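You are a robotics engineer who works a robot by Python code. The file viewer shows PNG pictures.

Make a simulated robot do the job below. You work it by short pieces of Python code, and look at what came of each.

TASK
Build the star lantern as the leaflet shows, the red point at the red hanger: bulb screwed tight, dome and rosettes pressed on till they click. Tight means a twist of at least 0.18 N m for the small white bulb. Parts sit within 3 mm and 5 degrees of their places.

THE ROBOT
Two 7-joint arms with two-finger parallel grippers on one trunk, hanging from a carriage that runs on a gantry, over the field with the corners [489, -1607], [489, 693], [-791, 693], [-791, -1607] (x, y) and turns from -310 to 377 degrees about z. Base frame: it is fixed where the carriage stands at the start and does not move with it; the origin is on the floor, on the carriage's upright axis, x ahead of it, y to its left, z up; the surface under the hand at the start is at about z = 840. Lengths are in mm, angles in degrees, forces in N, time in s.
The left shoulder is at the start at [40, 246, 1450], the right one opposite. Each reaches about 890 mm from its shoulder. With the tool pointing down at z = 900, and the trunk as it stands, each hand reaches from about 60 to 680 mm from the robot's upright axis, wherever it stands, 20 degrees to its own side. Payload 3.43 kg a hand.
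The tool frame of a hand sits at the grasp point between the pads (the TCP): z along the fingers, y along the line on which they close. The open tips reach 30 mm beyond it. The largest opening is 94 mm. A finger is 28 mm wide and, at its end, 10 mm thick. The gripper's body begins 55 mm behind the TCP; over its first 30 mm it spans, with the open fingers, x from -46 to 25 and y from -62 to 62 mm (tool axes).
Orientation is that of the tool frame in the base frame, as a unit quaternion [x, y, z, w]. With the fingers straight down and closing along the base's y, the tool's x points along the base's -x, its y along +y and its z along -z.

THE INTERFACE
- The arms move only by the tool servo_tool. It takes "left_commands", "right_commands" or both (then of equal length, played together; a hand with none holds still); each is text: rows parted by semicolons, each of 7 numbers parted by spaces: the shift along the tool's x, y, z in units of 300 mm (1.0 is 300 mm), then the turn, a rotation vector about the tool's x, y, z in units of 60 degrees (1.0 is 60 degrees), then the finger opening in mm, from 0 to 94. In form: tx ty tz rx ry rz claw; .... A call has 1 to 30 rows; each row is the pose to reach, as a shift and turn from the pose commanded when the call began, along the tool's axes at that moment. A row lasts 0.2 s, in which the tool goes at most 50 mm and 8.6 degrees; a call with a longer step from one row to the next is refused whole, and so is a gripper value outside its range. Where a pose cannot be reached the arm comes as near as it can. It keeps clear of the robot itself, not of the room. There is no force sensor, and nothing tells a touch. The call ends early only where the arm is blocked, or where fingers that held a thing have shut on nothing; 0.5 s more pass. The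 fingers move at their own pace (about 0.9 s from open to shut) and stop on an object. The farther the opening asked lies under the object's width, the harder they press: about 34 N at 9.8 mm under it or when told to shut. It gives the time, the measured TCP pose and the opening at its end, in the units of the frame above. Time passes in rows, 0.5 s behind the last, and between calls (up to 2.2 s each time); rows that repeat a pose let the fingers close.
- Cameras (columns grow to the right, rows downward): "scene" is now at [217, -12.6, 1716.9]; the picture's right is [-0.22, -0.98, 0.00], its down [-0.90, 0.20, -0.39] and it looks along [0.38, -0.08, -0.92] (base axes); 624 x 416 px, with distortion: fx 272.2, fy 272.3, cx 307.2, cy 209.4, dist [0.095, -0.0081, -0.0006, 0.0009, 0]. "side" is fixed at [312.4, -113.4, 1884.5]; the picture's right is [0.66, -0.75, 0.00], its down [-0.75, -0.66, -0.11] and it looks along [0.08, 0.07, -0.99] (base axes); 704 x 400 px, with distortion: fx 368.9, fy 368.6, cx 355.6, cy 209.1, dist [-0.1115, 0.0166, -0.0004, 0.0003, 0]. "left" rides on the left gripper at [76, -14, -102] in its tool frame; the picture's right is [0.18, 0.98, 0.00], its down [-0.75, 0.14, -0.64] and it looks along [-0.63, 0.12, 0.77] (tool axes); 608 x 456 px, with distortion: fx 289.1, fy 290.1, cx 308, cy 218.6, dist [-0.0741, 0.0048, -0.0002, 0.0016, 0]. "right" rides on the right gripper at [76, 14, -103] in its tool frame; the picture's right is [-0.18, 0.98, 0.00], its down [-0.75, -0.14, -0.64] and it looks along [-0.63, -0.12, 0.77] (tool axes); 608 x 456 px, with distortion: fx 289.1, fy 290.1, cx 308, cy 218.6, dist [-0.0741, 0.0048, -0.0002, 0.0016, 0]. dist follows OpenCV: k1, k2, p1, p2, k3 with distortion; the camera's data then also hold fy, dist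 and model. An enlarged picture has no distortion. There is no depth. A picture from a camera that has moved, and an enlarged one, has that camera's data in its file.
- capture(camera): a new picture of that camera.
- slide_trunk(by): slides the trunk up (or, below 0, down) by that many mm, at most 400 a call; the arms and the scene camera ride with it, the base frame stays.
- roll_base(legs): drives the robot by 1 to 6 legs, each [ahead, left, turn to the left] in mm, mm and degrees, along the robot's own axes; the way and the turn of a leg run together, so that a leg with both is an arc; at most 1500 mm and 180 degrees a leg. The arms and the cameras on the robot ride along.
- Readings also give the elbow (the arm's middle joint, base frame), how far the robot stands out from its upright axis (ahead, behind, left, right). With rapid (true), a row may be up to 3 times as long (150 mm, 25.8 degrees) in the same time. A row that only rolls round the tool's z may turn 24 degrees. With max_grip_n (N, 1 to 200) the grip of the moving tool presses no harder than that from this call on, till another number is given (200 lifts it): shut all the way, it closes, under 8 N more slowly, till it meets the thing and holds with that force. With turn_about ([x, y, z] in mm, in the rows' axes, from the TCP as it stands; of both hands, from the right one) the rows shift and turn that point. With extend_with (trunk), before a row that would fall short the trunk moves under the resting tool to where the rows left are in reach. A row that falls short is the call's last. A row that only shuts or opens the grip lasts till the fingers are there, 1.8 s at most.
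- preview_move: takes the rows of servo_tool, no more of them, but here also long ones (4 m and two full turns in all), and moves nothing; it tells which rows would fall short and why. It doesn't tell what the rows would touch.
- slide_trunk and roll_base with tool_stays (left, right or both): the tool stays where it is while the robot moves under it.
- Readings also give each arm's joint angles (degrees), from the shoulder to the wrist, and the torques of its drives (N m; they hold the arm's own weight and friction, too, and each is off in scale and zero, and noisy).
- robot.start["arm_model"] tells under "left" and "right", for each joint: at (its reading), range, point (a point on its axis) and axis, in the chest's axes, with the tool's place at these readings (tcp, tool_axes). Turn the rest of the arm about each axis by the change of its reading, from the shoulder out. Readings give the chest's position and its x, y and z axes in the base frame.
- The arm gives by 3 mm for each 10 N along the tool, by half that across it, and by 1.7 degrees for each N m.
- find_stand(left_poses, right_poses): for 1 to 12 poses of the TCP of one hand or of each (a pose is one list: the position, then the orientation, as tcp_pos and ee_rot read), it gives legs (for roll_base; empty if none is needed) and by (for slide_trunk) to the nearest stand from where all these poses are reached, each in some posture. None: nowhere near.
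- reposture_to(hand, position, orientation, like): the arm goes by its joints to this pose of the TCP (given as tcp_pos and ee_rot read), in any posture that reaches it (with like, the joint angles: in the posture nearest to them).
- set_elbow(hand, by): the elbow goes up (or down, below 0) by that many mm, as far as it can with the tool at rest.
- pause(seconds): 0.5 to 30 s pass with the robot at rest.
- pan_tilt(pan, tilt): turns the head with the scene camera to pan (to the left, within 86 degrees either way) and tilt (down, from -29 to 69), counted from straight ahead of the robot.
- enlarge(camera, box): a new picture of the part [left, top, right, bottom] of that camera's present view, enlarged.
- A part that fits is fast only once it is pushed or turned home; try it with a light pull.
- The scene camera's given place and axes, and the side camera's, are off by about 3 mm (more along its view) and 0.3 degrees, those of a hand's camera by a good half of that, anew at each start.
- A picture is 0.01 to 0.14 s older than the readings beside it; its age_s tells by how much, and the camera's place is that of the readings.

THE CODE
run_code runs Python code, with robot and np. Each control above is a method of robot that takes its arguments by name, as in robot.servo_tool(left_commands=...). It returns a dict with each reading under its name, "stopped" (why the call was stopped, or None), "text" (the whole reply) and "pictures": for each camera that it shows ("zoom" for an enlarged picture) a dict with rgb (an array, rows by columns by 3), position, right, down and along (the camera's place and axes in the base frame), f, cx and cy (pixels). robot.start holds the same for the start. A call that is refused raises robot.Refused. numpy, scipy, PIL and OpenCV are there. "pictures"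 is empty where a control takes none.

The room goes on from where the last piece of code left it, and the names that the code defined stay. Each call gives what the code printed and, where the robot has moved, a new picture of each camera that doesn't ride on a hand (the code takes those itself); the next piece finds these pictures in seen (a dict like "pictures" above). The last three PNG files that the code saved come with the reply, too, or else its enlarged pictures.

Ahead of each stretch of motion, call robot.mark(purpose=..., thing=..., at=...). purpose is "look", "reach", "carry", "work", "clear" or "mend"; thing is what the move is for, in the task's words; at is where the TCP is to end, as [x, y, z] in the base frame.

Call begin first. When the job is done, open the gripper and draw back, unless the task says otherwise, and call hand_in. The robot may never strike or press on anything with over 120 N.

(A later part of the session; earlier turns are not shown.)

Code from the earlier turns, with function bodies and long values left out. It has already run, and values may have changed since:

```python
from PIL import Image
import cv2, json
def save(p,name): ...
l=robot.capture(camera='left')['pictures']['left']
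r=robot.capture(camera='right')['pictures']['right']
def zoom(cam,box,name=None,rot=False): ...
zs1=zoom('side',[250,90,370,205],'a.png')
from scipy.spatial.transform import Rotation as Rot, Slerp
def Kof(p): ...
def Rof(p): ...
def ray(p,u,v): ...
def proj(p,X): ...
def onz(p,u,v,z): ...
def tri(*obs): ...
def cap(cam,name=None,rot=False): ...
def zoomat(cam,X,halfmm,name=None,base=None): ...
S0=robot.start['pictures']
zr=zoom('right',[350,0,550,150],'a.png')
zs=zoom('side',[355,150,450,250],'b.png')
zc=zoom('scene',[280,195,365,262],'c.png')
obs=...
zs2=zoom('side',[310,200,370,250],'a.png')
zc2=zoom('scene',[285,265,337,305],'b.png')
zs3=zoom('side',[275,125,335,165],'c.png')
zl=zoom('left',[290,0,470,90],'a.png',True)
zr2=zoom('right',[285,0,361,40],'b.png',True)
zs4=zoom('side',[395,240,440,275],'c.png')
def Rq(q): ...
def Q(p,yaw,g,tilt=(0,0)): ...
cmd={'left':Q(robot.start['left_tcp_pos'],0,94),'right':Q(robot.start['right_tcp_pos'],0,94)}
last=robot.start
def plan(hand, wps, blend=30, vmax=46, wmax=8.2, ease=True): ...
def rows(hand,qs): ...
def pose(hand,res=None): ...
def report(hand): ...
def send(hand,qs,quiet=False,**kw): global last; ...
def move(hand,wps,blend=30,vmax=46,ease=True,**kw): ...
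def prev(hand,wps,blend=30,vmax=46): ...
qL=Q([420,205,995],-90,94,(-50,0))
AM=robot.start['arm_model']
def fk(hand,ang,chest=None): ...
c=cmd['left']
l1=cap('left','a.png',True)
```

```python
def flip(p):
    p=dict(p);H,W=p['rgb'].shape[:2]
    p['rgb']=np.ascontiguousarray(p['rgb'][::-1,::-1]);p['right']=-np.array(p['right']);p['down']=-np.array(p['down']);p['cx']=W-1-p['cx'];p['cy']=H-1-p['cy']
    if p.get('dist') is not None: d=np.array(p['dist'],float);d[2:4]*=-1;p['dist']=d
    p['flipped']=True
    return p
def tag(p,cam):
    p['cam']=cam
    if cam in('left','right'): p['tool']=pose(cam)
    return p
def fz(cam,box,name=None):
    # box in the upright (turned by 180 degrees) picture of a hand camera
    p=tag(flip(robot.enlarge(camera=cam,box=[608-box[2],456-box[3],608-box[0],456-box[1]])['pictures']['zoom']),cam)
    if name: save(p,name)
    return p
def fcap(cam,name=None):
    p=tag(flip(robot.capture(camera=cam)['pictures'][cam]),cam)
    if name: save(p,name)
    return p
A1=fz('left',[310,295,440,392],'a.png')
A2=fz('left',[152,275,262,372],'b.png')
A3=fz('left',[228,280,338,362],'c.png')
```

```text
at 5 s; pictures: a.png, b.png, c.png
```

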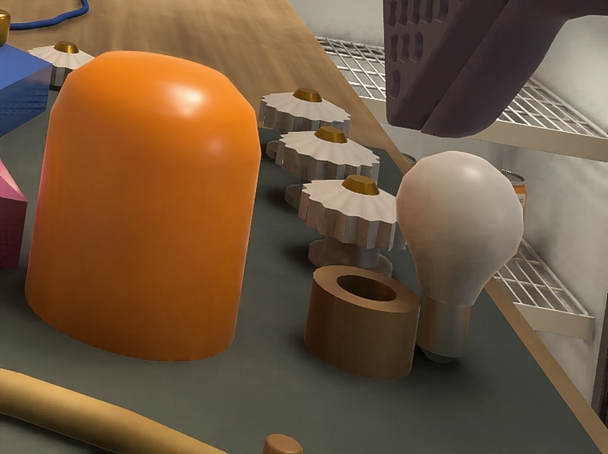

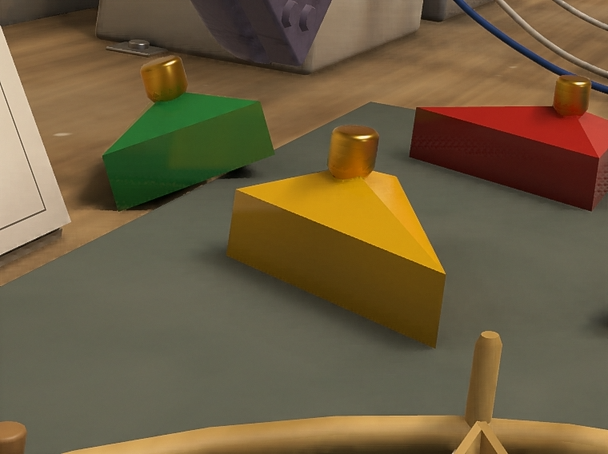

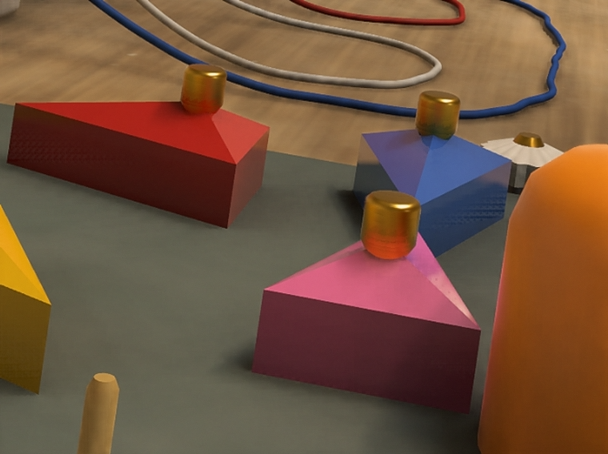

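```python
def camtool(p,tool):
    t,R=tool; return R.inv().apply(p['position']-t),(R.inv()*Rot.from_matrix(Rof(p).T)).as_rotvec(degrees=True)
print(camtool(l,pose('left',robot.start)));print(camtool(l1,pose('left')));print(camtool(r,pose('right',robot.start)))
res=robot.capture(camera='right'); print(res['text']); print(res.keys())
r1=res['pictures']['right'];print(camtool(r1,pose('right')),r['position'],r1['position'])
print(last['text'])
print(fk('left',last['left_joint angles'])[:2]); print(pose('left')[1].as_matrix())
B1=zoom('side',[335,145,455,245],'a.png')
B2=zoom('scene',[180,210,290,325],'b.png')
B3=fz('left',[130,330,450,456],'c.png')
```

```text
(array([  75.1,  -14.8, -103.3]), array([-33.25, -27.51,  75.99]))
(array([  74.56,  -13.47, -103.07]), array([-33.09, -27.58,  76.04]))
(array([  76.5,   12.8, -103.9]), array([-28.91, -34.87,  96.02]))
taken
dict_keys(['stopped', 'text', 'taken', 'pictures'])
(array([  76.5,   12.8, -103.8]), array([-28.92, -34.88,  96.02])) [ 396.2 -262.8 1247.9] [ 396.3 -262.9 1247.8]
time_s: 4.8
left_tcp_pos: [421.1, 204.8, 993.9]
left_ee_rot: [0.639, 0.641, -0.301, 0.3]
left_finger_gap: 93.9
left_joint angles: [16.4, 40.3, -22.7, 85.4, -77.9, 2.5, 8.0]
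left_joint torques: [13.08, 8.66, 7.06, 6.05, 0.26, 0.69, -0.1]
left_elbow: [143.9, 455.5, 1203.9]
right_tcp_pos: [472.8, -275.7, 1144.0]
right_ee_rot: [0.0, 1.0, 0.0, 0.0]
right_finger_gap: 94.1
right_joint angles: [89.7, 49.7, -96.4, 103.0, -83.6, -1.7, 143.2]
right_joint torques: [26.9, -0.01, 4.41, 1.94, 0.08, -0.15, -0.04]
right_elbow: [282.9, -484.5, 1445.4]
left joints allow a turn about the tool's z of: [190.0, -160.0]
trunk travel left (down, up): [-763.0, 18.0]
robot x, y, heading: [-5.3, 1.8, -0.3]
stands out: [532.0, 94.0, 535.0, 558.0]
chest position: [0.5, 0.9, 1450.5]
chest axes: [[1.0, 0.0, 0.0001], [0.0, 1.0, 0.0], [-0.0001, 0.0, 1.0]]
head pan, tilt: [-12.4, 66.8]
(array([422.63, 206.08, 995.11]), array([[-0.  ,  1.  , -0.  ],
       [ 0.64,  0.  , -0.77],
       [-0.77, -0.  , -0.64]]))
[[-0.    1.   -0.  ]
 [ 0.64  0.   -0.77]
 [-0.77 -0.   -0.64]]
at 5 s; pictures: a.png, b.png, c.png
```

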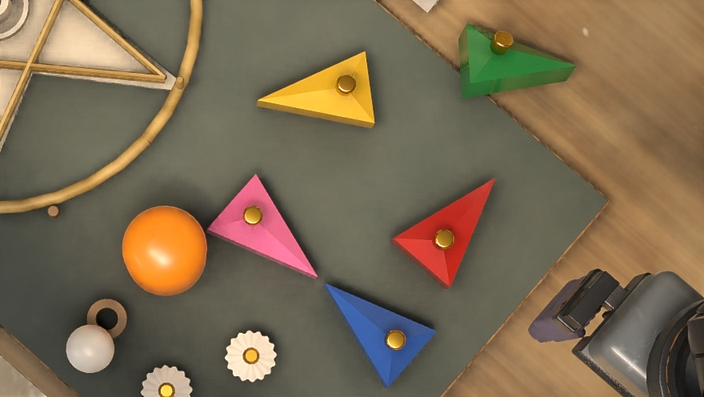

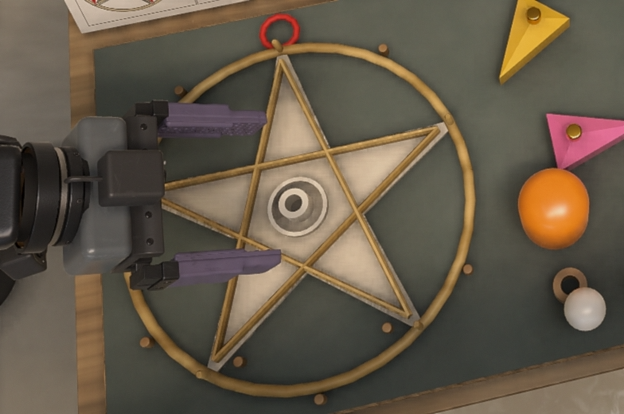

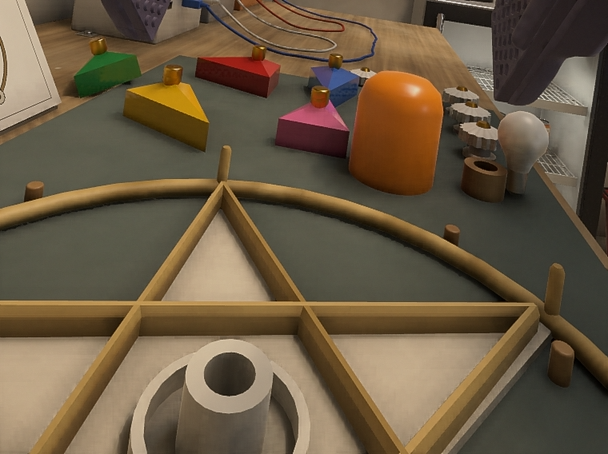

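```python
def PQ(q): return [*map(float,q[:3]),*map(float,Rq(q).as_quat())]
ps=[Q([650,-105,915],-50,0),Q([650,-105,990],-50,0),Q([478,322,960],30,0),Q([579,183,970],0,0),Q([296,-37,920],0,0),Q([406,-255,890],0,0),Q([315,269,960],0,0),Q([433,183,1020],0,0)]
print(robot.find_stand(right_poses=[PQ(q) for q in ps])['text'])
```

```text
legs: [[225.0, 150.0, 0.0]]
by: 0.0
at 5 s; pictures: scene, side
```

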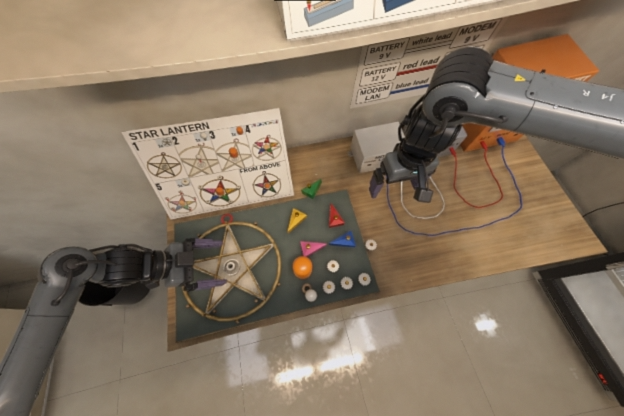

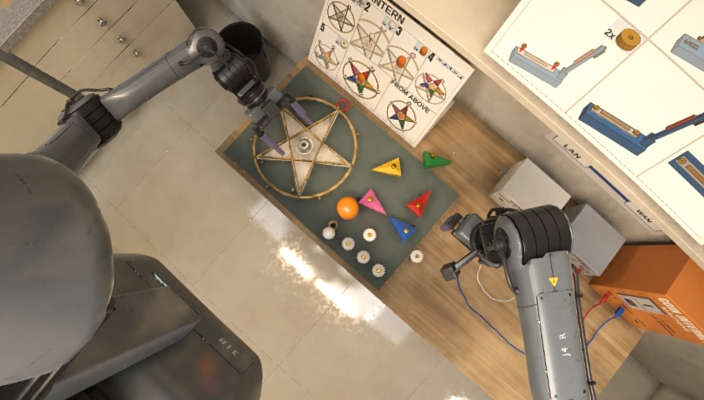

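```python
C0=tag(dict(zr),'right'); C0['tool']=pose('right',robot.start)
before=last
robot.mark(purpose='reach',thing='small white bulb',at=[513,4,1144])
last=robot.roll_base(legs=[[40,280,0]])
print(last['text'])
```

```text
time_s: 7.0
left_tcp_pos: [461.2, 485.5, 994.4]
left_ee_rot: [0.639, 0.642, -0.299, 0.298]
left_finger_gap: 93.9
left_joint angles: [16.2, 40.2, -22.7, 85.6, -77.9, 2.4, 8.2]
left_joint torques: [12.67, 9.41, 6.73, 6.32, 0.41, 0.66, -0.07]
left_elbow: [179.9, 737.3, 1203.5]
right_tcp_pos: [513.3, 6.2, 1145.0]
right_ee_rot: [0.0, 1.0, 0.0, 0.0]
right_finger_gap: 94.1
right_joint angles: [89.7, 49.7, -96.4, 103.0, -83.6, -1.7, 143.2]
right_joint torques: [26.84, 0.66, 4.35, 2.07, 0.12, -0.17, -0.1]
right_elbow: [324.9, -203.2, 1444.9]
trunk travel left (down, up): [-763.0, 18.0]
robot x, y, heading: [39.2, 279.9, -0.1]
stands out: [532.0, 94.0, 535.0, 558.0]
chest position: [39.9, 282.1, 1450.5]
chest axes: [[1.0, 0.0017, 0.0], [-0.0017, 1.0, 0.0001], [0.0, -0.0001, 1.0]]
head pan, tilt: [-12.4, 66.8]
at 7 s; pictures: scene, side
```

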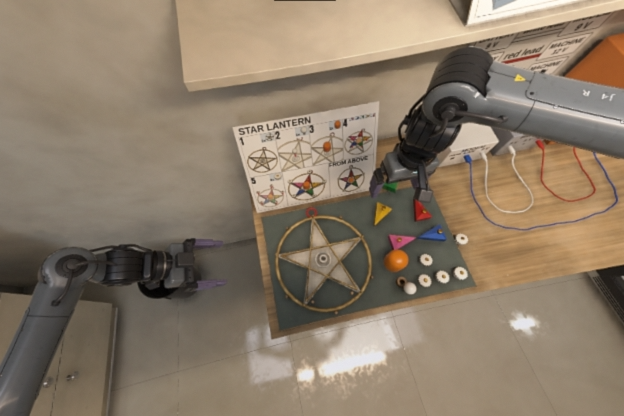

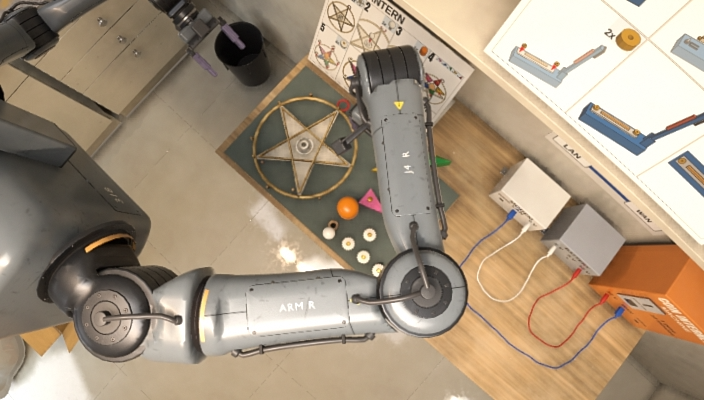

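```python
r2=fcap('right'); l2=fcap('left','a.png')
print(r2['position'],r2['right'],r2['along'],camtool(r2,pose('right'))); print(r1['position'],r1['right'],r1['along'])
print(l2['position'],l2['along'],camtool(l2,pose('left')));print(l1['position'],l1['along'])
print(seen['scene']['position'],seen['scene']['right'],S0['scene']['position'],S0['scene']['right'])
save(r2,'b.png')
C1=fz('right',[270,290,490,456],'c.png')
```

```text
[ 437.1   20.5 1247.1] [-0.18 -0.98 -0.  ] [ 0.63 -0.12 -0.77] (array([  76.2,   14.3, -102.1]), array([ 33.18, -27.66, -76.02]))
[ 396.3 -262.9 1247.8] [ 0.18  0.98 -0.  ] [ 0.63 -0.12 -0.77]
[ 444.8  612.4 1001.4] [ 0.12 -0.99 -0.01] (array([  76.32,  -16.01, -101.69]), array([ 29.14, -34.97, -95.93]))
[ 407.4  331.7 1002.4] [ 0.12 -0.99 -0.01]
[ 256.5  269.1 1717.4] [-0.21 -0.98 -0.  ] [ 217.   -12.6 1716.9] [-0.22 -0.98  0.  ]
at 7 s; pictures: a.png, b.png, c.png
```

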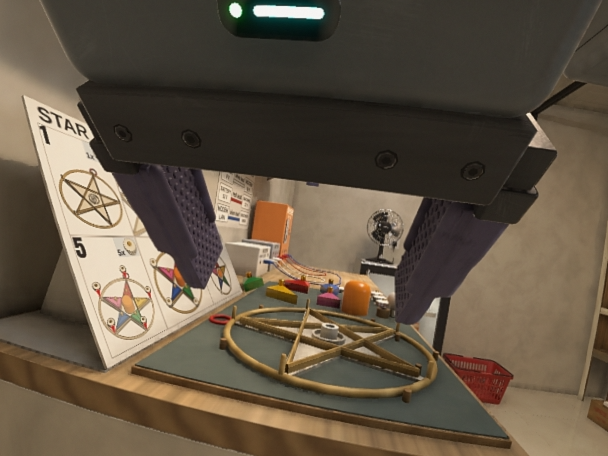

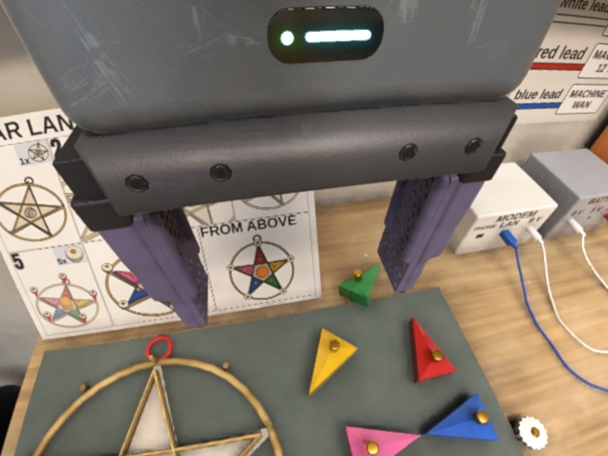

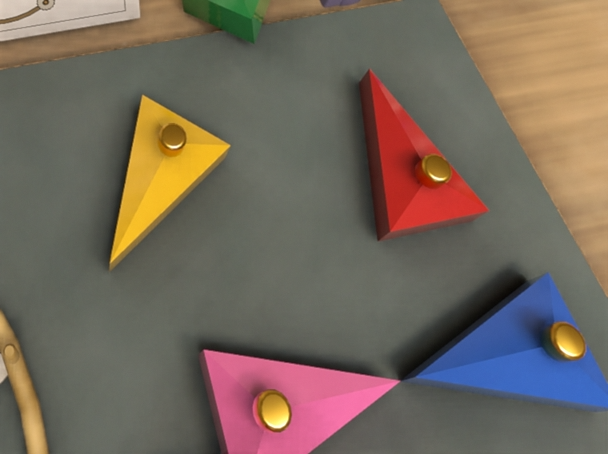

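```python
D1=fz('left',[215,280,375,400],'a.png')
D2=fz('left',[300,275,450,388],'b.png')
D3=fz('right',[110,328,280,456],'c.png')
```

```text
at 7 s; pictures: a.png, b.png, c.png
```

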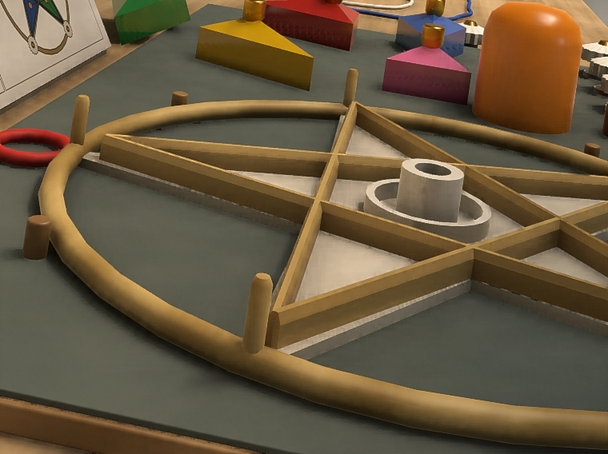

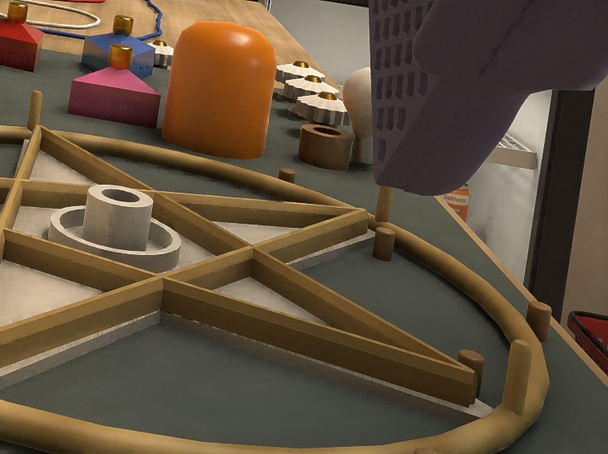

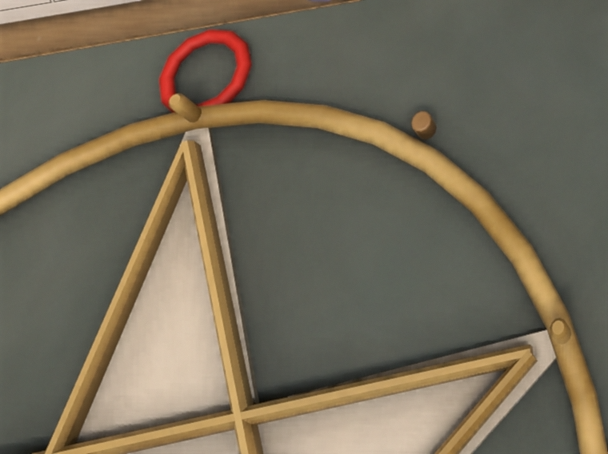

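```python
D4=tag(zoom('scene',[270,205,378,315],'a.png'),'scene')
D5=tag(zoom('scene',[365,195,475,300],'b.png'),'scene')
D6=fz('left',[280,295,381,371],'c.png')
```

```text
at 7 s; pictures: a.png, b.png, c.png
```

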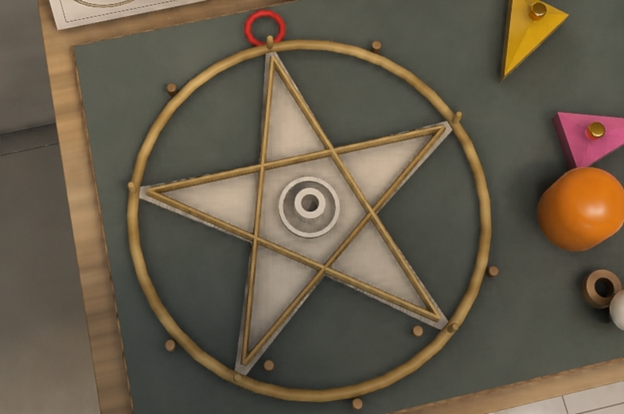

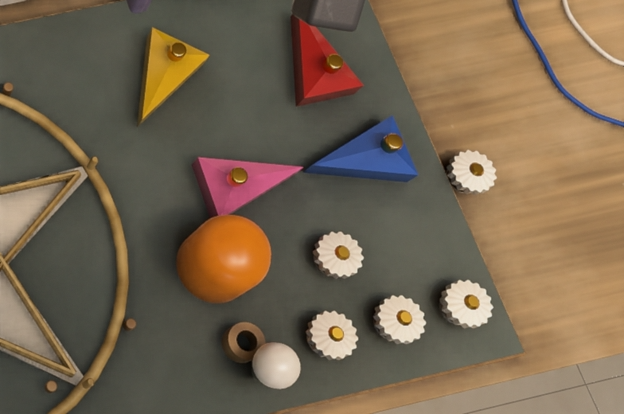

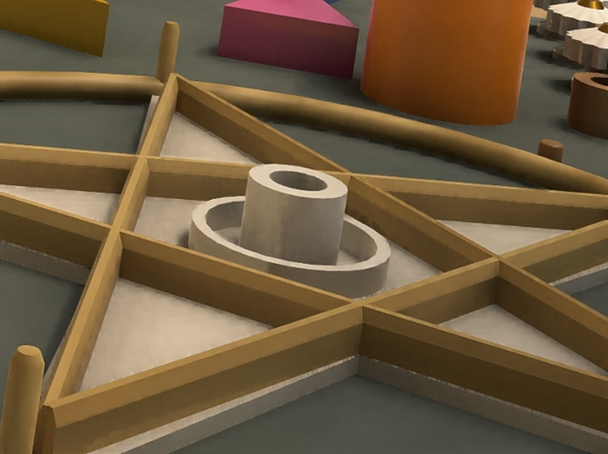

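```python
from scipy.optimize import least_squares
OBS=[]
def add(p,cam,st,**pts):
    p['cam']=cam;p['st']=st
    for k,uv in pts.items(): OBS.append((p,k,np.array(uv,float)))
for p,cam,st,i in ((zr,'right','r0',0),(zs,'side','d0',1),(zc,'scene','s0',2)):
    add(p,cam,st,**{k:v[i] for k,v in obs.items()})
add(zr,'right','r0',pinkB=(472,87))
add(zs,'side','d0',pinkTip=(288,256),pinkB=(227,154),pinkA=(179,209),bulb=(60,329),ring=(77,299),ros4=(222,336),ros1=(137,371),pinY=(151,62),greenK=(475,18),corner=(578,180))
add(zc,'scene','s0',pinkTip=(339,299),pinkB=(176,285),pinY=(8,289),ros5=(613,302))
add(C1,'right','r2',yelB=(142,95),yelA=(230,145),yelTip=(110,262),yelK=(173,135),redTip=(371,69),redA=(488,210),redB=(389,232),redBbot=(379,241),redTipBot=(361,82),redK=(436,168),pinkB=(204,349),pinkTip=(401,380),pinkK=(273,410),blueB=(548,274),blueK=(567,341),pinY=(11,353))
add(A2,'left','l1',yelB=(237,190),yelBbot=(227,255),yelTip=(445,273),yelTipBot=(436,347),yelA=(396,176),redTip=(416,108),redTipBot=(410,157),redBbot=(591,210),pinY=(491,335),yelK=(355,130),redK=(574,79),greenK=(161,61),corner=(371,102))
add(A3,'left','l1',redTip=(15,103),redTipBot=(7,162),redB=(235,164),redBbot=(227,227),redA=(269,127),pinkB=(265,290),pinkBbot=(252,372),pinkA=(480,329),pinkAbot=(469,413),blueB=(363,134),blueA=(511,161),yelTip=(50,303),yelTipBot=(39,392),pinY=(104,378),redK=(205,69),blueK=(439,95),pinkK=(393,197),ros5=(529,135))
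add(A1,'left','l1',ring=(366,288),ros1=(361,180),ros2=(330,130),ros3=(306,91),ros5=(66,43),bulb=(460,212))
add(B3,'left','l1',socket=(231,372),pinY=(226,147),pinG=(558,266),peg1=(35,184),peg2=(453,228),peg3=(563,347))
add(D1,'left','l2',pinR=(83,97),pinY=(353,70),pinP=(263,276),socket=(433,169),peg1=(180,94),peg2=(593,146),peg5=(38,220),pinkB=(388,55),pinkBbot=(383,89),pinkA=(471,72),pinkAbot=(467,104),yelTip=(313,58),yelTipBot=(309,90),yelB=(200,28),yelBbot=(196,57))
add(D2,'left','l2',pinY=(37,92),pinB=(520,344),socket=(120,195),peg2=(287,171),peg3=(385,231),peg4=(471,356),peg6=(540,307),ring=(326,131),pinkK=(121,47),ros1=(328,94))
add(D6,'left','l2',pinY=(172,24),pinP=(29,351),socket=(298,180),peg2=(552,144))
add(D3,'right','r2',pinR=(177,100),pinY=(560,327),peg1=(422,121))
add(D4,'scene','s2',pinR=(269,39),pinY=(459,115),pinG=(455,327),pinB=(237,377),pinP=(130,185),socket=(310,202),peg1=(377,45),peg2=(494,271),peg3=(418,331),peg4=(269,365),peg5=(171,88),peg6=(357,404),peg7=(170,346),seat=(309,206))
add(D5,'scene','s2',yelB=(153,27),yelA=(210,56),yelTip=(142,120),yelK=(178,49),redK=(335,62),redA=(364,85),redB=(303,99),pinkB=(198,157),pinkTip=(305,167),pinkK=(239,175),blueK=(394,142),blueB=(392,116),blueA=(418,174),ros1=(337,333),ros2=(405,317),ros3=(472,301),ros4=(343,252),ros5=(477,169),ring=(246,341),bulb=(276,365),pinY=(94,160),pinG=(90,383),peg1=(9,87),peg2=(131,323))
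add(zs1,'side','d0',pinR=(451,63),pinY=(496,261),pinG=(316,366),socket=(334,191),seat=(336,197),peg1=(518,157),peg2=(387,374),peg3=(297,344),peg4=(191,250),peg5=(356,18),peg6=(210,334))
add(zs3,'side','d0',socket=(343,197),seat=(349,210))
add(zs2,'side','d0',bulb=(264,261),ring=(298,200),ros1=(418,346),ros4=(588,275))
add(zs4,'side','d0',ros5=(347,184))
add(zc2,'scene','s0',bulb=(312,314),ring=(269,244),ros1=(501,224))
add(B2,'scene','s1',pinR=(275,43),pinY=(448,119),pinG=(420,323),pinB=(200,373),socket=(293,203),seat=(297,206),peg1=(384,48),peg2=(468,269),peg3=(387,327),peg4=(238,361),peg6=(320,399),peg7=(145,341),bulb=(585,309),ring=(570,285))
zlf=flip(zl); add(zlf,'left','l0',pinR=(359,239),peg5=(73,262))
zr2f=flip(zr2); add(zr2f,'right','r0',ros5=(369,399))
MOUNT={c:np.zeros(6) for c in('left','right','scene','side')};ST={};PT={}
FL=np.diag([-1.,-1,1])
def corr(p,m=None,s=None):
    m=MOUNT[p['cam']] if m is None else m
    s=ST.get(p.get('st'),np.zeros(6)) if s is None else s
    if '_R' not in p: p['_R']=Rof(p)
    R=p['_R']; f=p.get('flipped')
    if f: R=FL@R
    pos=np.array(p['position'])+R.T@m[:3]+s[:3]
    Rw=Rot.from_rotvec(np.radians(s[3:])).as_matrix()@R.T@Rot.from_rotvec(np.radians(m[3:])).as_matrix()
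    R=Rw.T
    if f: R=FL@R
    q=dict(p);q.pop('_R');q.update(position=pos,right=R[0],down=R[1],along=R[2]);return q
def pj(q,X):
    c=(np.atleast_2d(X)-q['position'])@np.array([q['right'],q['down'],q['along']]).T
    if q.get('dist') is not None: return np.atleast_2d(proj(q,X))
    return c[:,:2]/c[:,2:]*q['f']+[q['cx'],q['cy']]
EXTRA=[]
def ba(verbose=True,thr=3):
    names=sorted({k for _,k,_ in OBS if len({p['st'] for p,kk,_ in OBS if kk==k})>1}); sts=sorted({p['st'] for p,_,_ in OBS}); cams=list(MOUNT)
    for k in names:
        if k not in PT: PT[k]=tri(*[(corr(p),*uv) for p,kk,uv in OBS if kk==k])[0]
    pics={}
    for p,k,uv in OBS:
        if k in names: e=pics.setdefault(id(p),[p,[],[]]);e[1].append(names.index(k));e[2].append(uv)
    x0=np.r_[np.concatenate([MOUNT[c] for c in cams]),np.concatenate([ST.get(s,np.zeros(6)) for s in sts]),np.concatenate([PT[k] for k in names])]
    sm=np.concatenate([[1.3]*3+[.15]*3 if c in('left','right') else [2.5,2.5,4,.25,.25,.25] for c in cams])
    ss=np.concatenate([[.7]*3+[.08]*3 if s[0] in 'lr' else [.4]*3+[.05]*3 for s in sts])
    def un(x): return x[:24].reshape(4,6),x[24:24+6*len(sts)].reshape(-1,6),x[24+6*len(sts):].reshape(-1,3)
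    def f(x):
        M,S,X=un(x);r=[]
        for p,ix,uv in pics.values():
            r.append(((pj(corr(p,M[cams.index(p['cam'])],S[sts.index(p['st'])]),X[ix])-np.array(uv))/1.0).ravel())
        D=dict(zip(names,X))
        return np.concatenate(r+[x[:24]/sm,S.ravel()/ss]+[np.atleast_1d(e(D,dict(zip(cams,M)))) for e in EXTRA])
    s=least_squares(f,x0,loss='soft_l1',f_scale=2.0,x_scale='jac',max_nfev=30);M,S,X=un(s.x)
    MOUNT.update(zip(cams,M));ST.update(zip(sts,S));PT.update(zip(names,X))
    es=[]
    for p,ix,uv in pics.values():
        e=pj(corr(p),X[ix])-np.array(uv);es.append(e)
        for i,ee in zip(ix,e):
            if np.linalg.norm(ee)>thr: print('outlier',p['st'],names[i],ee)
    print('rms',np.sqrt((np.concatenate(es)**2).mean()))
    if verbose:
        for c in cams: print(c,MOUNT[c])
        for s_ in sts: print(s_,ST[s_])
ba()
for k in PT: print(k,PT[k])
```

```text
outlier r0 yelK [0.53 3.23]
outlier l2 pinkB [-1.78  3.1 ]
rms 0.6239420484574515
left [ 0.73 -1.55  0.87  0.05 -0.06  0.16]
right [ 0.18  1.11 -1.06  0.05 -0.01 -0.09]
scene [-3.33  2.03  1.55 -0.1  -0.18  0.13]
side [ 1.14  0.51 -1.28  0.    0.02 -0.14]
d0 [ 0.01 -0.03  0.01 -0.   -0.    0.01]
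l0 [-0.12  0.06 -0.06  0.01  0.   -0.04]
l1 [ 0.21 -0.69 -0.78  0.02 -0.01 -0.05]
l2 [-0.1   0.39  0.42 -0.01  0.01  0.05]
r0 [ 0.42  0.43 -0.21 -0.   -0.01 -0.02]
r2 [-0.36 -0.38  0.68 -0.01  0.03  0.04]
s0 [-0.04  0.04  0.02 -0.    0.01 -0.01]
s1 [-0.04 -0.01  0.03 -0.01  0.    0.01]
s2 [ 0.05  0.06 -0.08  0.02 -0.01  0.  ]
blueA [ 413.14 -206.32  868.95]
blueB [ 464.77 -206.34  869.6 ]
blueK [ 439.05 -187.65  890.85]
blueTip [ 439.41 -125.8   869.3 ]
bulb [295.47 -34.49 889.63]
corner [ 621.62 -239.79  849.65]
greenK [ 651.23 -107.34  886.25]
peg1 [560.81  93.64 861.74]
peg2 [350.78  52.74 861.04]
peg3 [319.38 125.63 861.19]
peg4 [319.4  246.6  861.35]
peg5 [560.26 278.68 862.24]
peg6 [277.14 186.06 860.76]
peg7 [350.46 319.07 863.05]
pinB [315.23 272.42 877.27]
pinG [314.66  98.68 876.64]
pinP [478.92 326.87 878.72]
pinR [581.15 185.83 877.8 ]
pinY [479.46  45.74 877.67]
pinkA [413.16 -39.04 869.51]
pinkAbot [412.87 -34.67 851.25]
pinkB [465.19 -38.46 869.93]
pinkBbot [464.29 -31.85 852.35]
pinkK [439.26 -57.32 891.27]
pinkTip [ 439.1  -119.03  872.03]
redA [ 495.43 -194.51  869.08]
redB [ 495.39 -141.31  869.47]
redBbot [ 495.45 -142.74  849.61]
redK [ 514.26 -167.79  890.91]
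redTip [ 575.89 -167.91  869.55]
redTipBot [ 576.39 -169.82  849.25]
ring [318.95 -27.41 866.97]
ros1 [308.85 -92.65 876.61]
ros2 [ 309.23 -147.96  876.48]
ros3 [ 309.48 -202.71  876.37]
ros4 [ 365.87 -120.45  877.51]
ros5 [ 408.14 -257.84  866.9 ]
seat [433.62 185.94 862.42]
socket [433.86 186.28 874.37]
yelA [549.15 -77.84 869.88]
yelAbot [549.13 -77.58 851.57]
yelB [583.78 -38.62 869.9 ]
yelBbot [582.54 -35.76 851.34]
yelK [552.3  -45.32 891.66]
yelTip [506.64  -4.43 870.11]
yelTipBot [506.35  -4.09 850.58]
at 7 s; pictures: none, as the robot has not moved
```

```python
cmd['right']=Q([512.3,5.5,1144.5],-0.1,94); cmd['left']=Q([460,485,995],-90.1,94,(-50,0))
hb=Q([295.5,-34.5,955],180,54)
w=[Q([300,-34,1020],160,60),hb]
prev('right',w,blend=50)
def prevlong(wps,n=30):
    qs=plan('right',wps,0,46,ease=False); N=len(qs)
    if N>30: qs=qs[np.linspace(0,N-1,30).round().astype(int)]
    res=robot.preview_move(right_commands=rows('right',qs)); print(N,res['text'])
    import re
    m=re.search(r'row (\d+)',res['text'])
    if m: print('   first:',qs[int(m.group(1))-1])
prevlong(w+[Q([295.5,-34.5,906],180,54),Q([295.5,-34.5,980],180,54),Q([434,186,980],290,54),Q([434,186,920],290,54),Q([434,186,920],-60,54)])
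prevlong(w+[Q([295.5,-34.5,906],180,54),Q([295.5,-34.5,980],180,54),Q([434,186,980],270,54),Q([434,186,920],270,54),Q([434,186,920],380,54)])
```

```text
23 rows: every row is in reach
83 right hand would fall short: row 30 (row 30: joint 5, 7 at its end (1 is at the shoulder); short by 3.0 mm and 26.0 degrees; another posture of the arm reaches the last pose; with extend_with the robot looks for a place from which the rows are in reach)
   first: [434. 186. 920. -60.   0.   0.  54.]
51 right hand would fall short: row 28, 29, 30 (row 28: joint 3, 7 at its end (1 is at the shoulder); short by 1.0 mm and 4.0 degrees; another posture of the arm reaches the last pose; with extend_with the robot looks for a place from which the rows are in reach)
   first: [434.   186.   920.   355.72   0.     0.    54.  ]
at 7 s; pictures: scene, side
```

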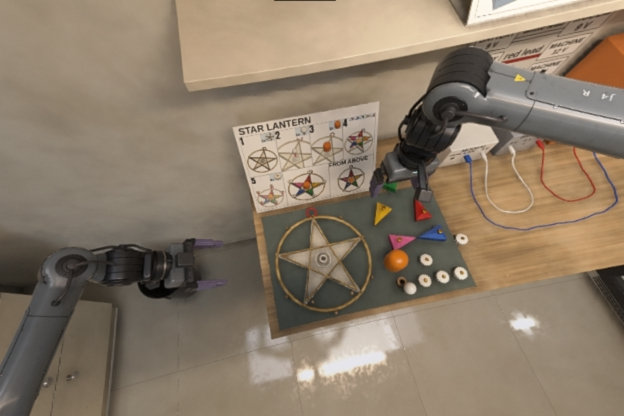

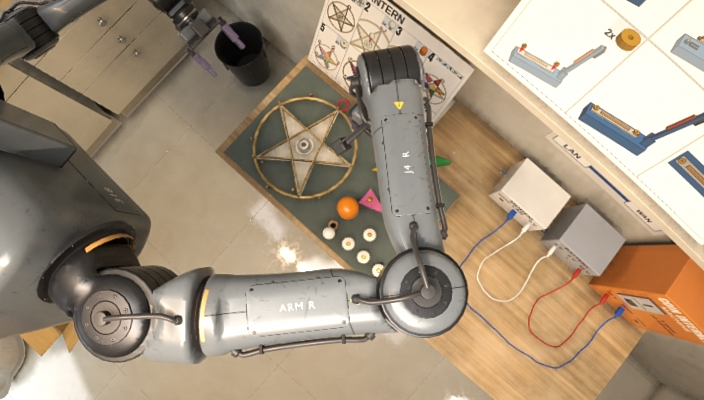

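```python
robot.mark(purpose='reach',thing='small white bulb',at=[295.5,-34.5,907])
move('right',w,blend=50)
r3=fcap('right','a.png'); print(camtool(r3,pose('right')),r3['position'])
E1=fz('right',[200,230,420,395],'b.png')
E2=fz('left',[330,210,470,320],'c.png')
```

```text
right t 12.2 tcp [295.6 -34.6 953.6] err [ 0.1 -0.1 -1.4] rot err [-0.11  0.11  0.  ] gap 54.9 stopped None
   q [74.8, 65.6, -125.4, 122.8, -48.7, -29.9, -42.1] tau [16.48, 2.95, 1.71, 7.07, 0.16, -0.27, -0.04] elbow [233.9, -262.5, 1389.6] chest [40.4, 282.3, 1450.7]
(array([  76.79,   14.61, -103.42]), array([ 33.23, -27.6 , -76.03])) [ 372.6  -49.  1056.9]
at 12 s; pictures: scene, side, a.png, b.png, c.png
```

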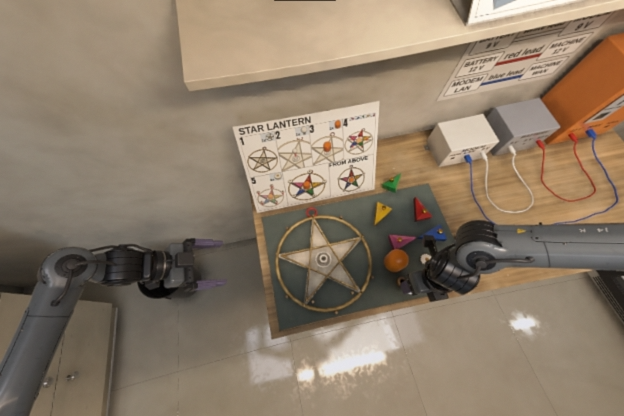

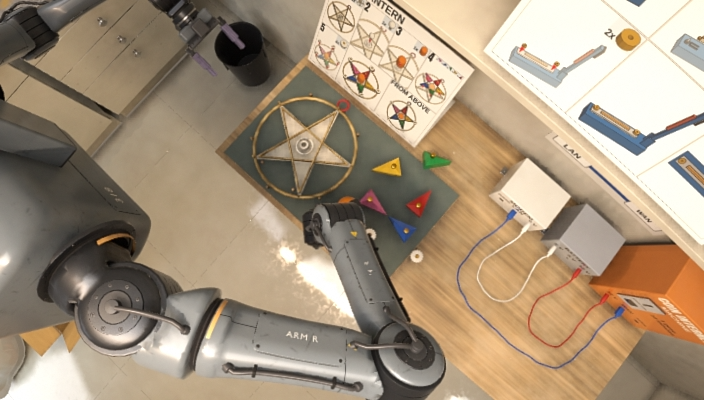

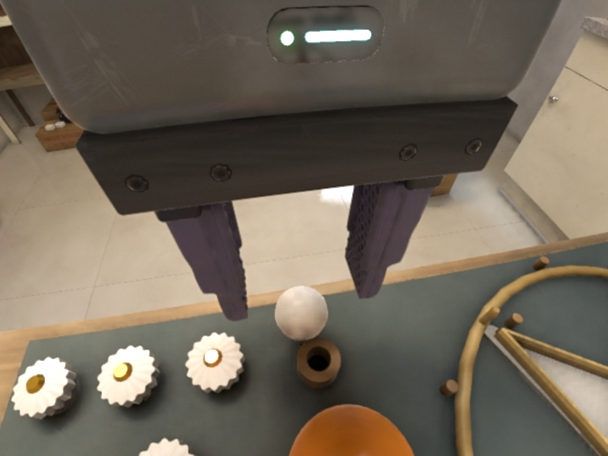

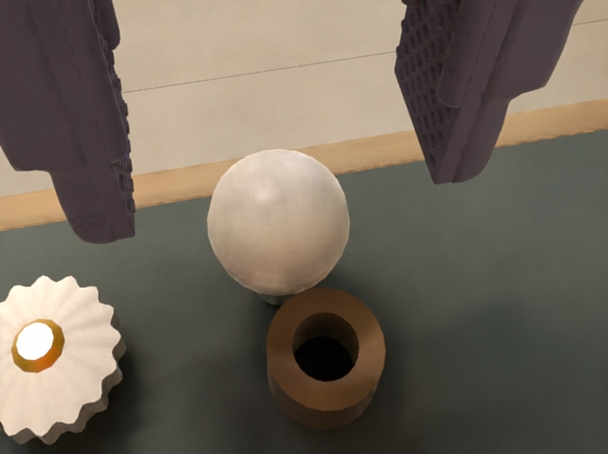

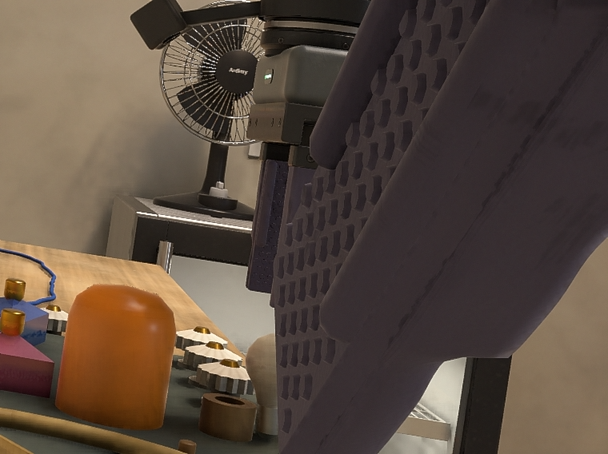

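```python
E3=fz('right',[0,290,220,456],'a.png')
E4=fz('right',[400,245,608,402],'b.png')
```

```text
at 12 s; pictures: a.png, b.png
```

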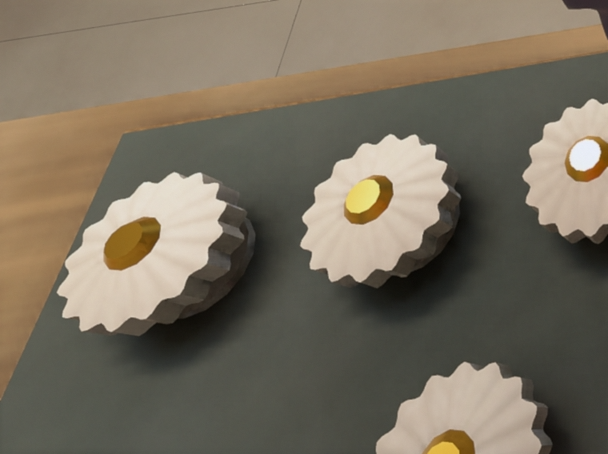

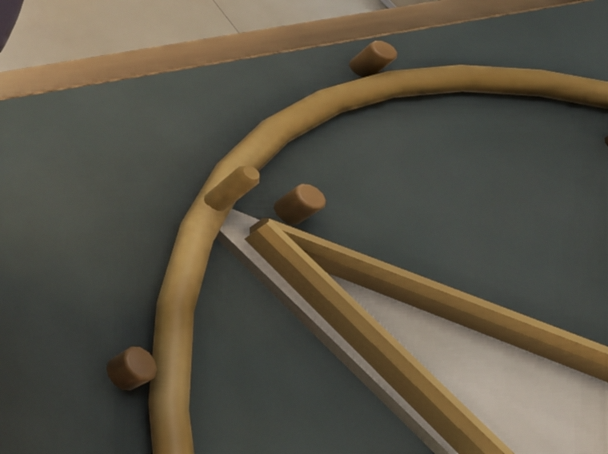

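```python
add(E3,'right','r3',ros3=(123,243),ros2=(364,196),ros1=(584,155))
add(E4,'right','r3',pinG=(251,176),peg3=(311,197),peg2=(139,364),peg6=(382,51))
add(E1,'right','r3',bulb=(279,222),ring=(326,347),ros1=(35,341))
def level(D,M):
    r=[]
    for g in (['pinR','pinY','pinG','pinB','pinP'],['peg%d'%i for i in range(1,8)],['redK','yelK','blueK','pinkK'],['ros1','ros2','ros3','ros4'],['redA','redB','redTip','yelA','yelB','yelTip','blueA','blueB','blueTip','pinkA','pinkB','pinkTip']):
        z=np.array([D[k][2] for k in g]);r+=list((z-z.mean())/0.15)
    for k in ['pinkA','pinkB','redB','redTip','yelA','yelB','yelTip']:
        r+=list((D[k][:2]-D[k+('Bot' if 'Tip' in k else 'bot')][:2])/0.15)
    return np.array(r)
EXTRA[:]=[level]
ba()
for k in ['bulb','ring','socket','seat','pinR','pinY','pinG','pinB','pinP','ros1','redK','corner']: print(k,PT[k])
CT=np.array([76.3,14.0,-103.1])
# camera axes in the tool frame, as given
RCT=Rot.concatenate([pose('right',robot.start)[1].inv()*Rot.from_matrix(Rof(r).T),r2['tool'][1].inv()*Rot.from_matrix((FL@Rof(r2)).T),r3['tool'][1].inv()*Rot.from_matrix((FL@Rof(r3)).T)]).mean().as_matrix()
def intool(p):
    q=dict(p);q.pop('_R',None);R=RCT.T
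    if p.get('flipped'): R=FL@R
    q.update(position=CT,right=R[0],down=R[1],along=R[2]); return corr(q,s=np.zeros(6))
def toolpose(p):
    a=corr(p);b=intool(p);R=Rof(a).T@Rof(b);return a['position']-R@b['position'],Rot.from_matrix(R)
t,R=toolpose(E1);print('tool by picture',t,(R*Rq(cmd['right']).inv()).as_rotvec(degrees=True)); print('bulb in tool',R.inv().apply(PT['bulb']-t))
for z in (26,28,30): print(z,onz(intool(E1),135,237,z),onz(intool(E1),433,184,z))
E5=fz('right',[205,270,275,330],'a.png');E6=fz('right',[330,240,410,305],'b.png')
```

```text
outlier r0 yelK [0.35 3.32]
outlier r0 redA [3.6  0.44]
outlier l2 pinkB [-1.59  3.11]
outlier s1 pinG [-3.04  0.53]
rms 0.6866242580743458
left [ 1.07 -1.94  0.68 -0.05 -0.09  0.02]
right [ 0.52  0.73 -1.02  0.08 -0.03 -0.1 ]
scene [-4.51  1.45  1.81 -0.15 -0.11  0.12]
side [ 1.35  0.16 -0.95 -0.02 -0.   -0.11]
d0 [ 0.02 -0.03  0.01 -0.    0.    0.  ]
l0 [-0.31  0.23 -0.07  0.02  0.02 -0.03]
l1 [ 0.16 -0.75 -0.63 -0.04 -0.02 -0.07]
l2 [-0.14  0.37  0.38  0.    0.05  0.05]
r0 [ 0.41  0.64  0.1   0.   -0.02 -0.05]
r2 [-0.27 -0.61  1.04 -0.02  0.02  0.02]
r3 [ 0.12 -0.13 -0.66  0.01 -0.02  0.05]
s0 [-0.03  0.03  0.01 -0.    0.01 -0.01]
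s1 [-0.04  0.01  0.05 -0.    0.01  0.01]
s2 [ 0.07  0.04 -0.1   0.01 -0.01 -0.  ]
bulb [295.45 -34.35 890.59]
ring [318.68 -27.27 868.17]
socket [433.64 186.29 874.74]
seat [433.38 185.9  862.93]
pinR [580.91 185.77 878.04]
pinY [479.16  45.7  878.15]
pinG [314.88  99.38 878.06]
pinB [315.08 272.52 878.05]
pinP [478.85 325.76 878.16]
ros1 [308.51 -92.49 878.15]
redK [ 513.72 -167.42  892.13]
corner [ 620.81 -239.42  850.87]
tool by picture [296.22 -35.37 953.26] [-0.09  0.11  0.07]
bulb in tool [-0.65 -1.12 62.67]
26 [14.77 28.1  26.  ] [ 14.38 -27.38  26.  ]
28 [13.83 28.3  28.  ] [ 13.43 -28.03  28.  ]
30 [12.89 28.51 30.  ] [ 12.48 -28.67  30.  ]
at 12 s; pictures: a.png, b.png
```

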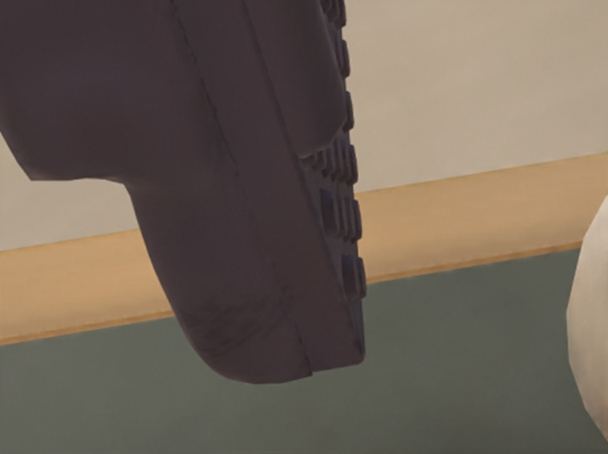

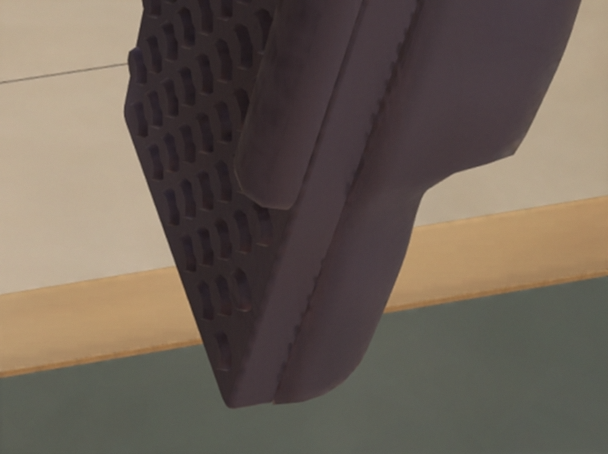

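```python
print(onz(intool(E6),229,407,30),onz(intool(E6),126,113,30),onz(intool(E5),364,362,30))
g=Q([294.85,-33.4,909],180,44)
move('right',[(g,20)])
F1=fz('right',[230,200,380,313],'a.png')
def bilin(im,pts):
    return cv2.remap(im,pts[...,0].astype(np.float32),pts[...,1].astype(np.float32),cv2.INTER_LINEAR,borderMode=cv2.BORDER_REPLICATE)
def edges(p,uv,nrm,w=6,sig=1.0):
    im=cv2.GaussianBlur(p['rgb'].astype(np.float32),(0,0),sig)
    s=np.arange(-w,w+.01,.25);pts=uv[:,None,:]+s[None,:,None]*nrm[:,None,:]
    g=np.linalg.norm(bilin(im,pts+nrm[:,None,:])-bilin(im,pts-nrm[:,None,:]),axis=2)
    i=(g*np.exp(-.5*(s/(1.2*w))**2)).argmax(1);H,W=im.shape[:2]
    out=pts[np.arange(len(uv)),i];st=g[np.arange(len(uv)),i]
    ok=(i>0)&(i<len(s)-1)&(out[:,0]>2)&(out[:,0]<W-3)&(out[:,1]>2)&(out[:,1]<H-3)
    return out,st*ok
def draw(p,curves,name,pts=None,scale=1):
    im=np.ascontiguousarray(p['rgb']).copy()
    if scale!=1: im=cv2.resize(im,None,fx=scale,fy=scale,interpolation=cv2.INTER_CUBIC)
    for c in curves: cv2.polylines(im,[np.round(((np.array(c)+.5)*scale-.5)*16).astype(np.int32)],False,(0,255,255),1,cv2.LINE_AA,4)
    if pts is not None:
        for u in pts: cv2.circle(im,tuple(int(x) for x in np.round(((np.array(u)+.5)*scale-.5)*16)),20,(0,255,0),-1,cv2.LINE_AA,4)
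    if name: Image.fromarray(im).save(name)
    return im
def circ(c,r,axis=(0,0,1),a0=0,a1=360,n=72):
    ax=np.array(axis,float);ax/=np.linalg.norm(ax);e1=np.array([1.,0,0])-ax*ax[0];e1/=np.linalg.norm(e1);e2=np.cross(ax,e1)
    a=np.radians(np.linspace(a0,a1,n));return np.array(c)+r*(np.cos(a)[:,None]*e1+np.sin(a)[:,None]*e2)
def sph(q,c,r,a0=0,a1=360,n=72):
    d=np.array(c)-q['position'];L=np.linalg.norm(d);return circ(q['position']+d*(1-r*r/L/L),r*np.sqrt(1-r*r/L/L),d,a0,a1,n)
def seg(a,b,n=20,m=.08): return np.array(a)+np.linspace(m,1-m,n)[:,None]*(np.array(b)-np.array(a))
def fit(model,x0,ws=(10,5,3),minst=4,prior=None,show=None):
    # model(x) -> list of (picture, 3D curve)
    x=np.array(x0,float)
    for w in ws:
        T=[]
        for q,C in model(x):
            uv=pj(q,C);tg=np.gradient(uv,axis=0);n=np.c_[-tg[:,1],tg[:,0]];n/=np.linalg.norm(n,axis=1)[:,None]+1e-9
            e,st=edges(q,uv,n,w);T.append((e,n,st>minst))
        def f(y):
            r=[((pj(q,C)-e)*n).sum(1)[ok] for (q,C),(e,n,ok) in zip(model(y),T)]
            if prior is not None: r.append((y-np.array(x0))/np.array(prior))
            return np.concatenate(r)
        s=least_squares(f,x,loss='cauchy',f_scale=max(.7,w/4));x=s.x
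    if show:
        M=model(x);ids=[]
        for q,_ in M:
            if not any(q is i for i in ids): ids.append(q)
        for q,name in zip(ids,show):
            draw(q,[pj(q,C) for qq,C in M if qq is q],name)
    print('   fit',x,'median px',np.median(np.abs(s.fun)).round(2),'n',len(s.fun))
    return x
q=intool(F1)
xb=fit(lambda x:[(q,sph(q,[x[0],x[1],16.7],x[2]))],[0,0,16],ws=(14,6,3),show=['b.png'])
q=intool(E1)
xb0=fit(lambda x:[(q,sph(q,[x[0],x[1],62.7],x[2]))],[-.6,-1.1,16],ws=(8,6,3),show=['c.png'])
```

```text
[ 12.36 -28.96  30.  ] [-15.1  -28.99  30.  ] [12.55 28.66 30.  ]
right t 13.6 tcp [294.7 -33.9 908.6] err [-0.15 -0.5  -0.4 ] rot err [-0.11  0.11  0.  ] gap 43.0 stopped None
   q [68.8, 61.5, -125.9, 115.9, -41.4, -30.4, -45.9] tau [16.09, 3.72, 1.1, 7.24, 0.13, -0.29, -0.09] elbow [243.0, -247.5, 1365.8] chest [40.4, 282.3, 1450.7]
   fit [ 1.09  0.53 16.09] median px 0.44 n 71
   fit [-0.77 -0.97 16.41] median px 0.24 n 72
at 14 s; pictures: scene, side, a.png, b.png, c.png
```

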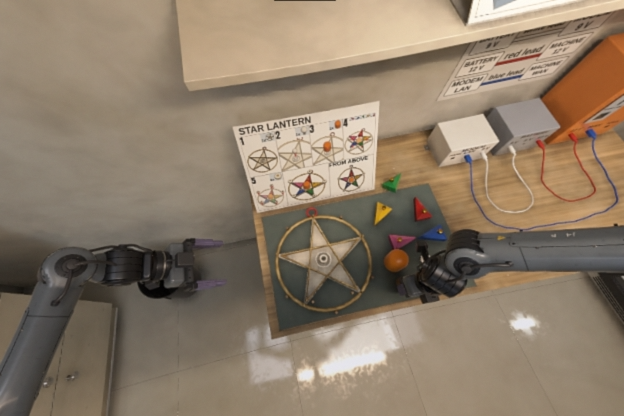

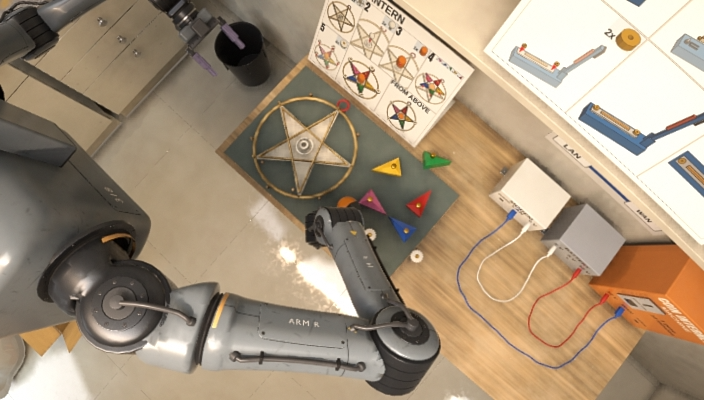

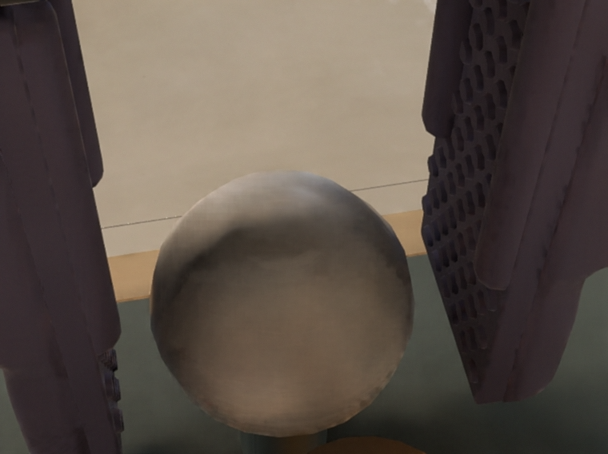

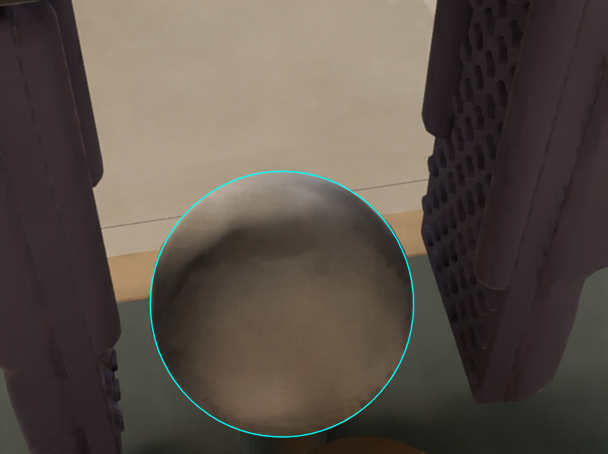

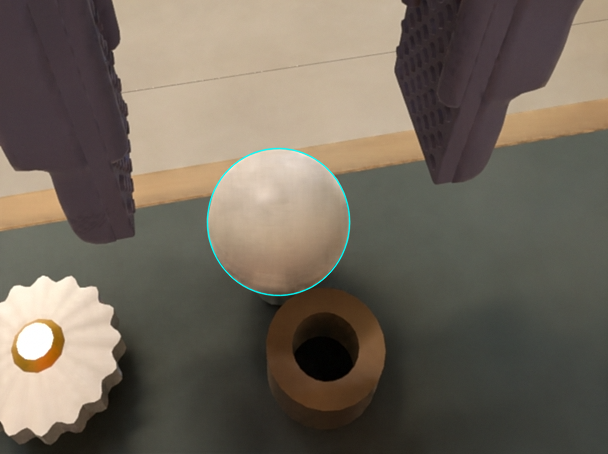

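```python
def grip(g,hand='right',**kw):
    q=cmd[hand].copy();q[6]=g;return send(hand,[q],**kw)
grip(0,max_grip_n=14)
F2=fz('right',[230,215,380,328],'a.png')
assert 27<last['right_finger_gap']<35
robot.mark(purpose='carry',thing='small white bulb',at=[433.6,186.3,925])
w=[(Q([294.85,-33.4,960],180,0),25),Q([433.6,186.3,965],270,0),(Q([433.6,186.3,943],270,0),15)]
prev('right',w,blend=25)
```

```text
right t 14.6 tcp [294.7 -34.  908.6] err [-0.15 -0.6  -0.4 ] rot err [-0.11  0.11  0.  ] gap 31.4 stopped None
   q [68.8, 61.5, -125.9, 115.9, -41.4, -30.5, -45.9] tau [16.42, 3.43, 1.36, 6.69, 0.09, -0.21, -0.06] elbow [243.0, -247.5, 1365.8] chest [40.4, 282.4, 1450.7]
15 rows: every row is in reach
at 15 s; pictures: scene, side, a.png
```

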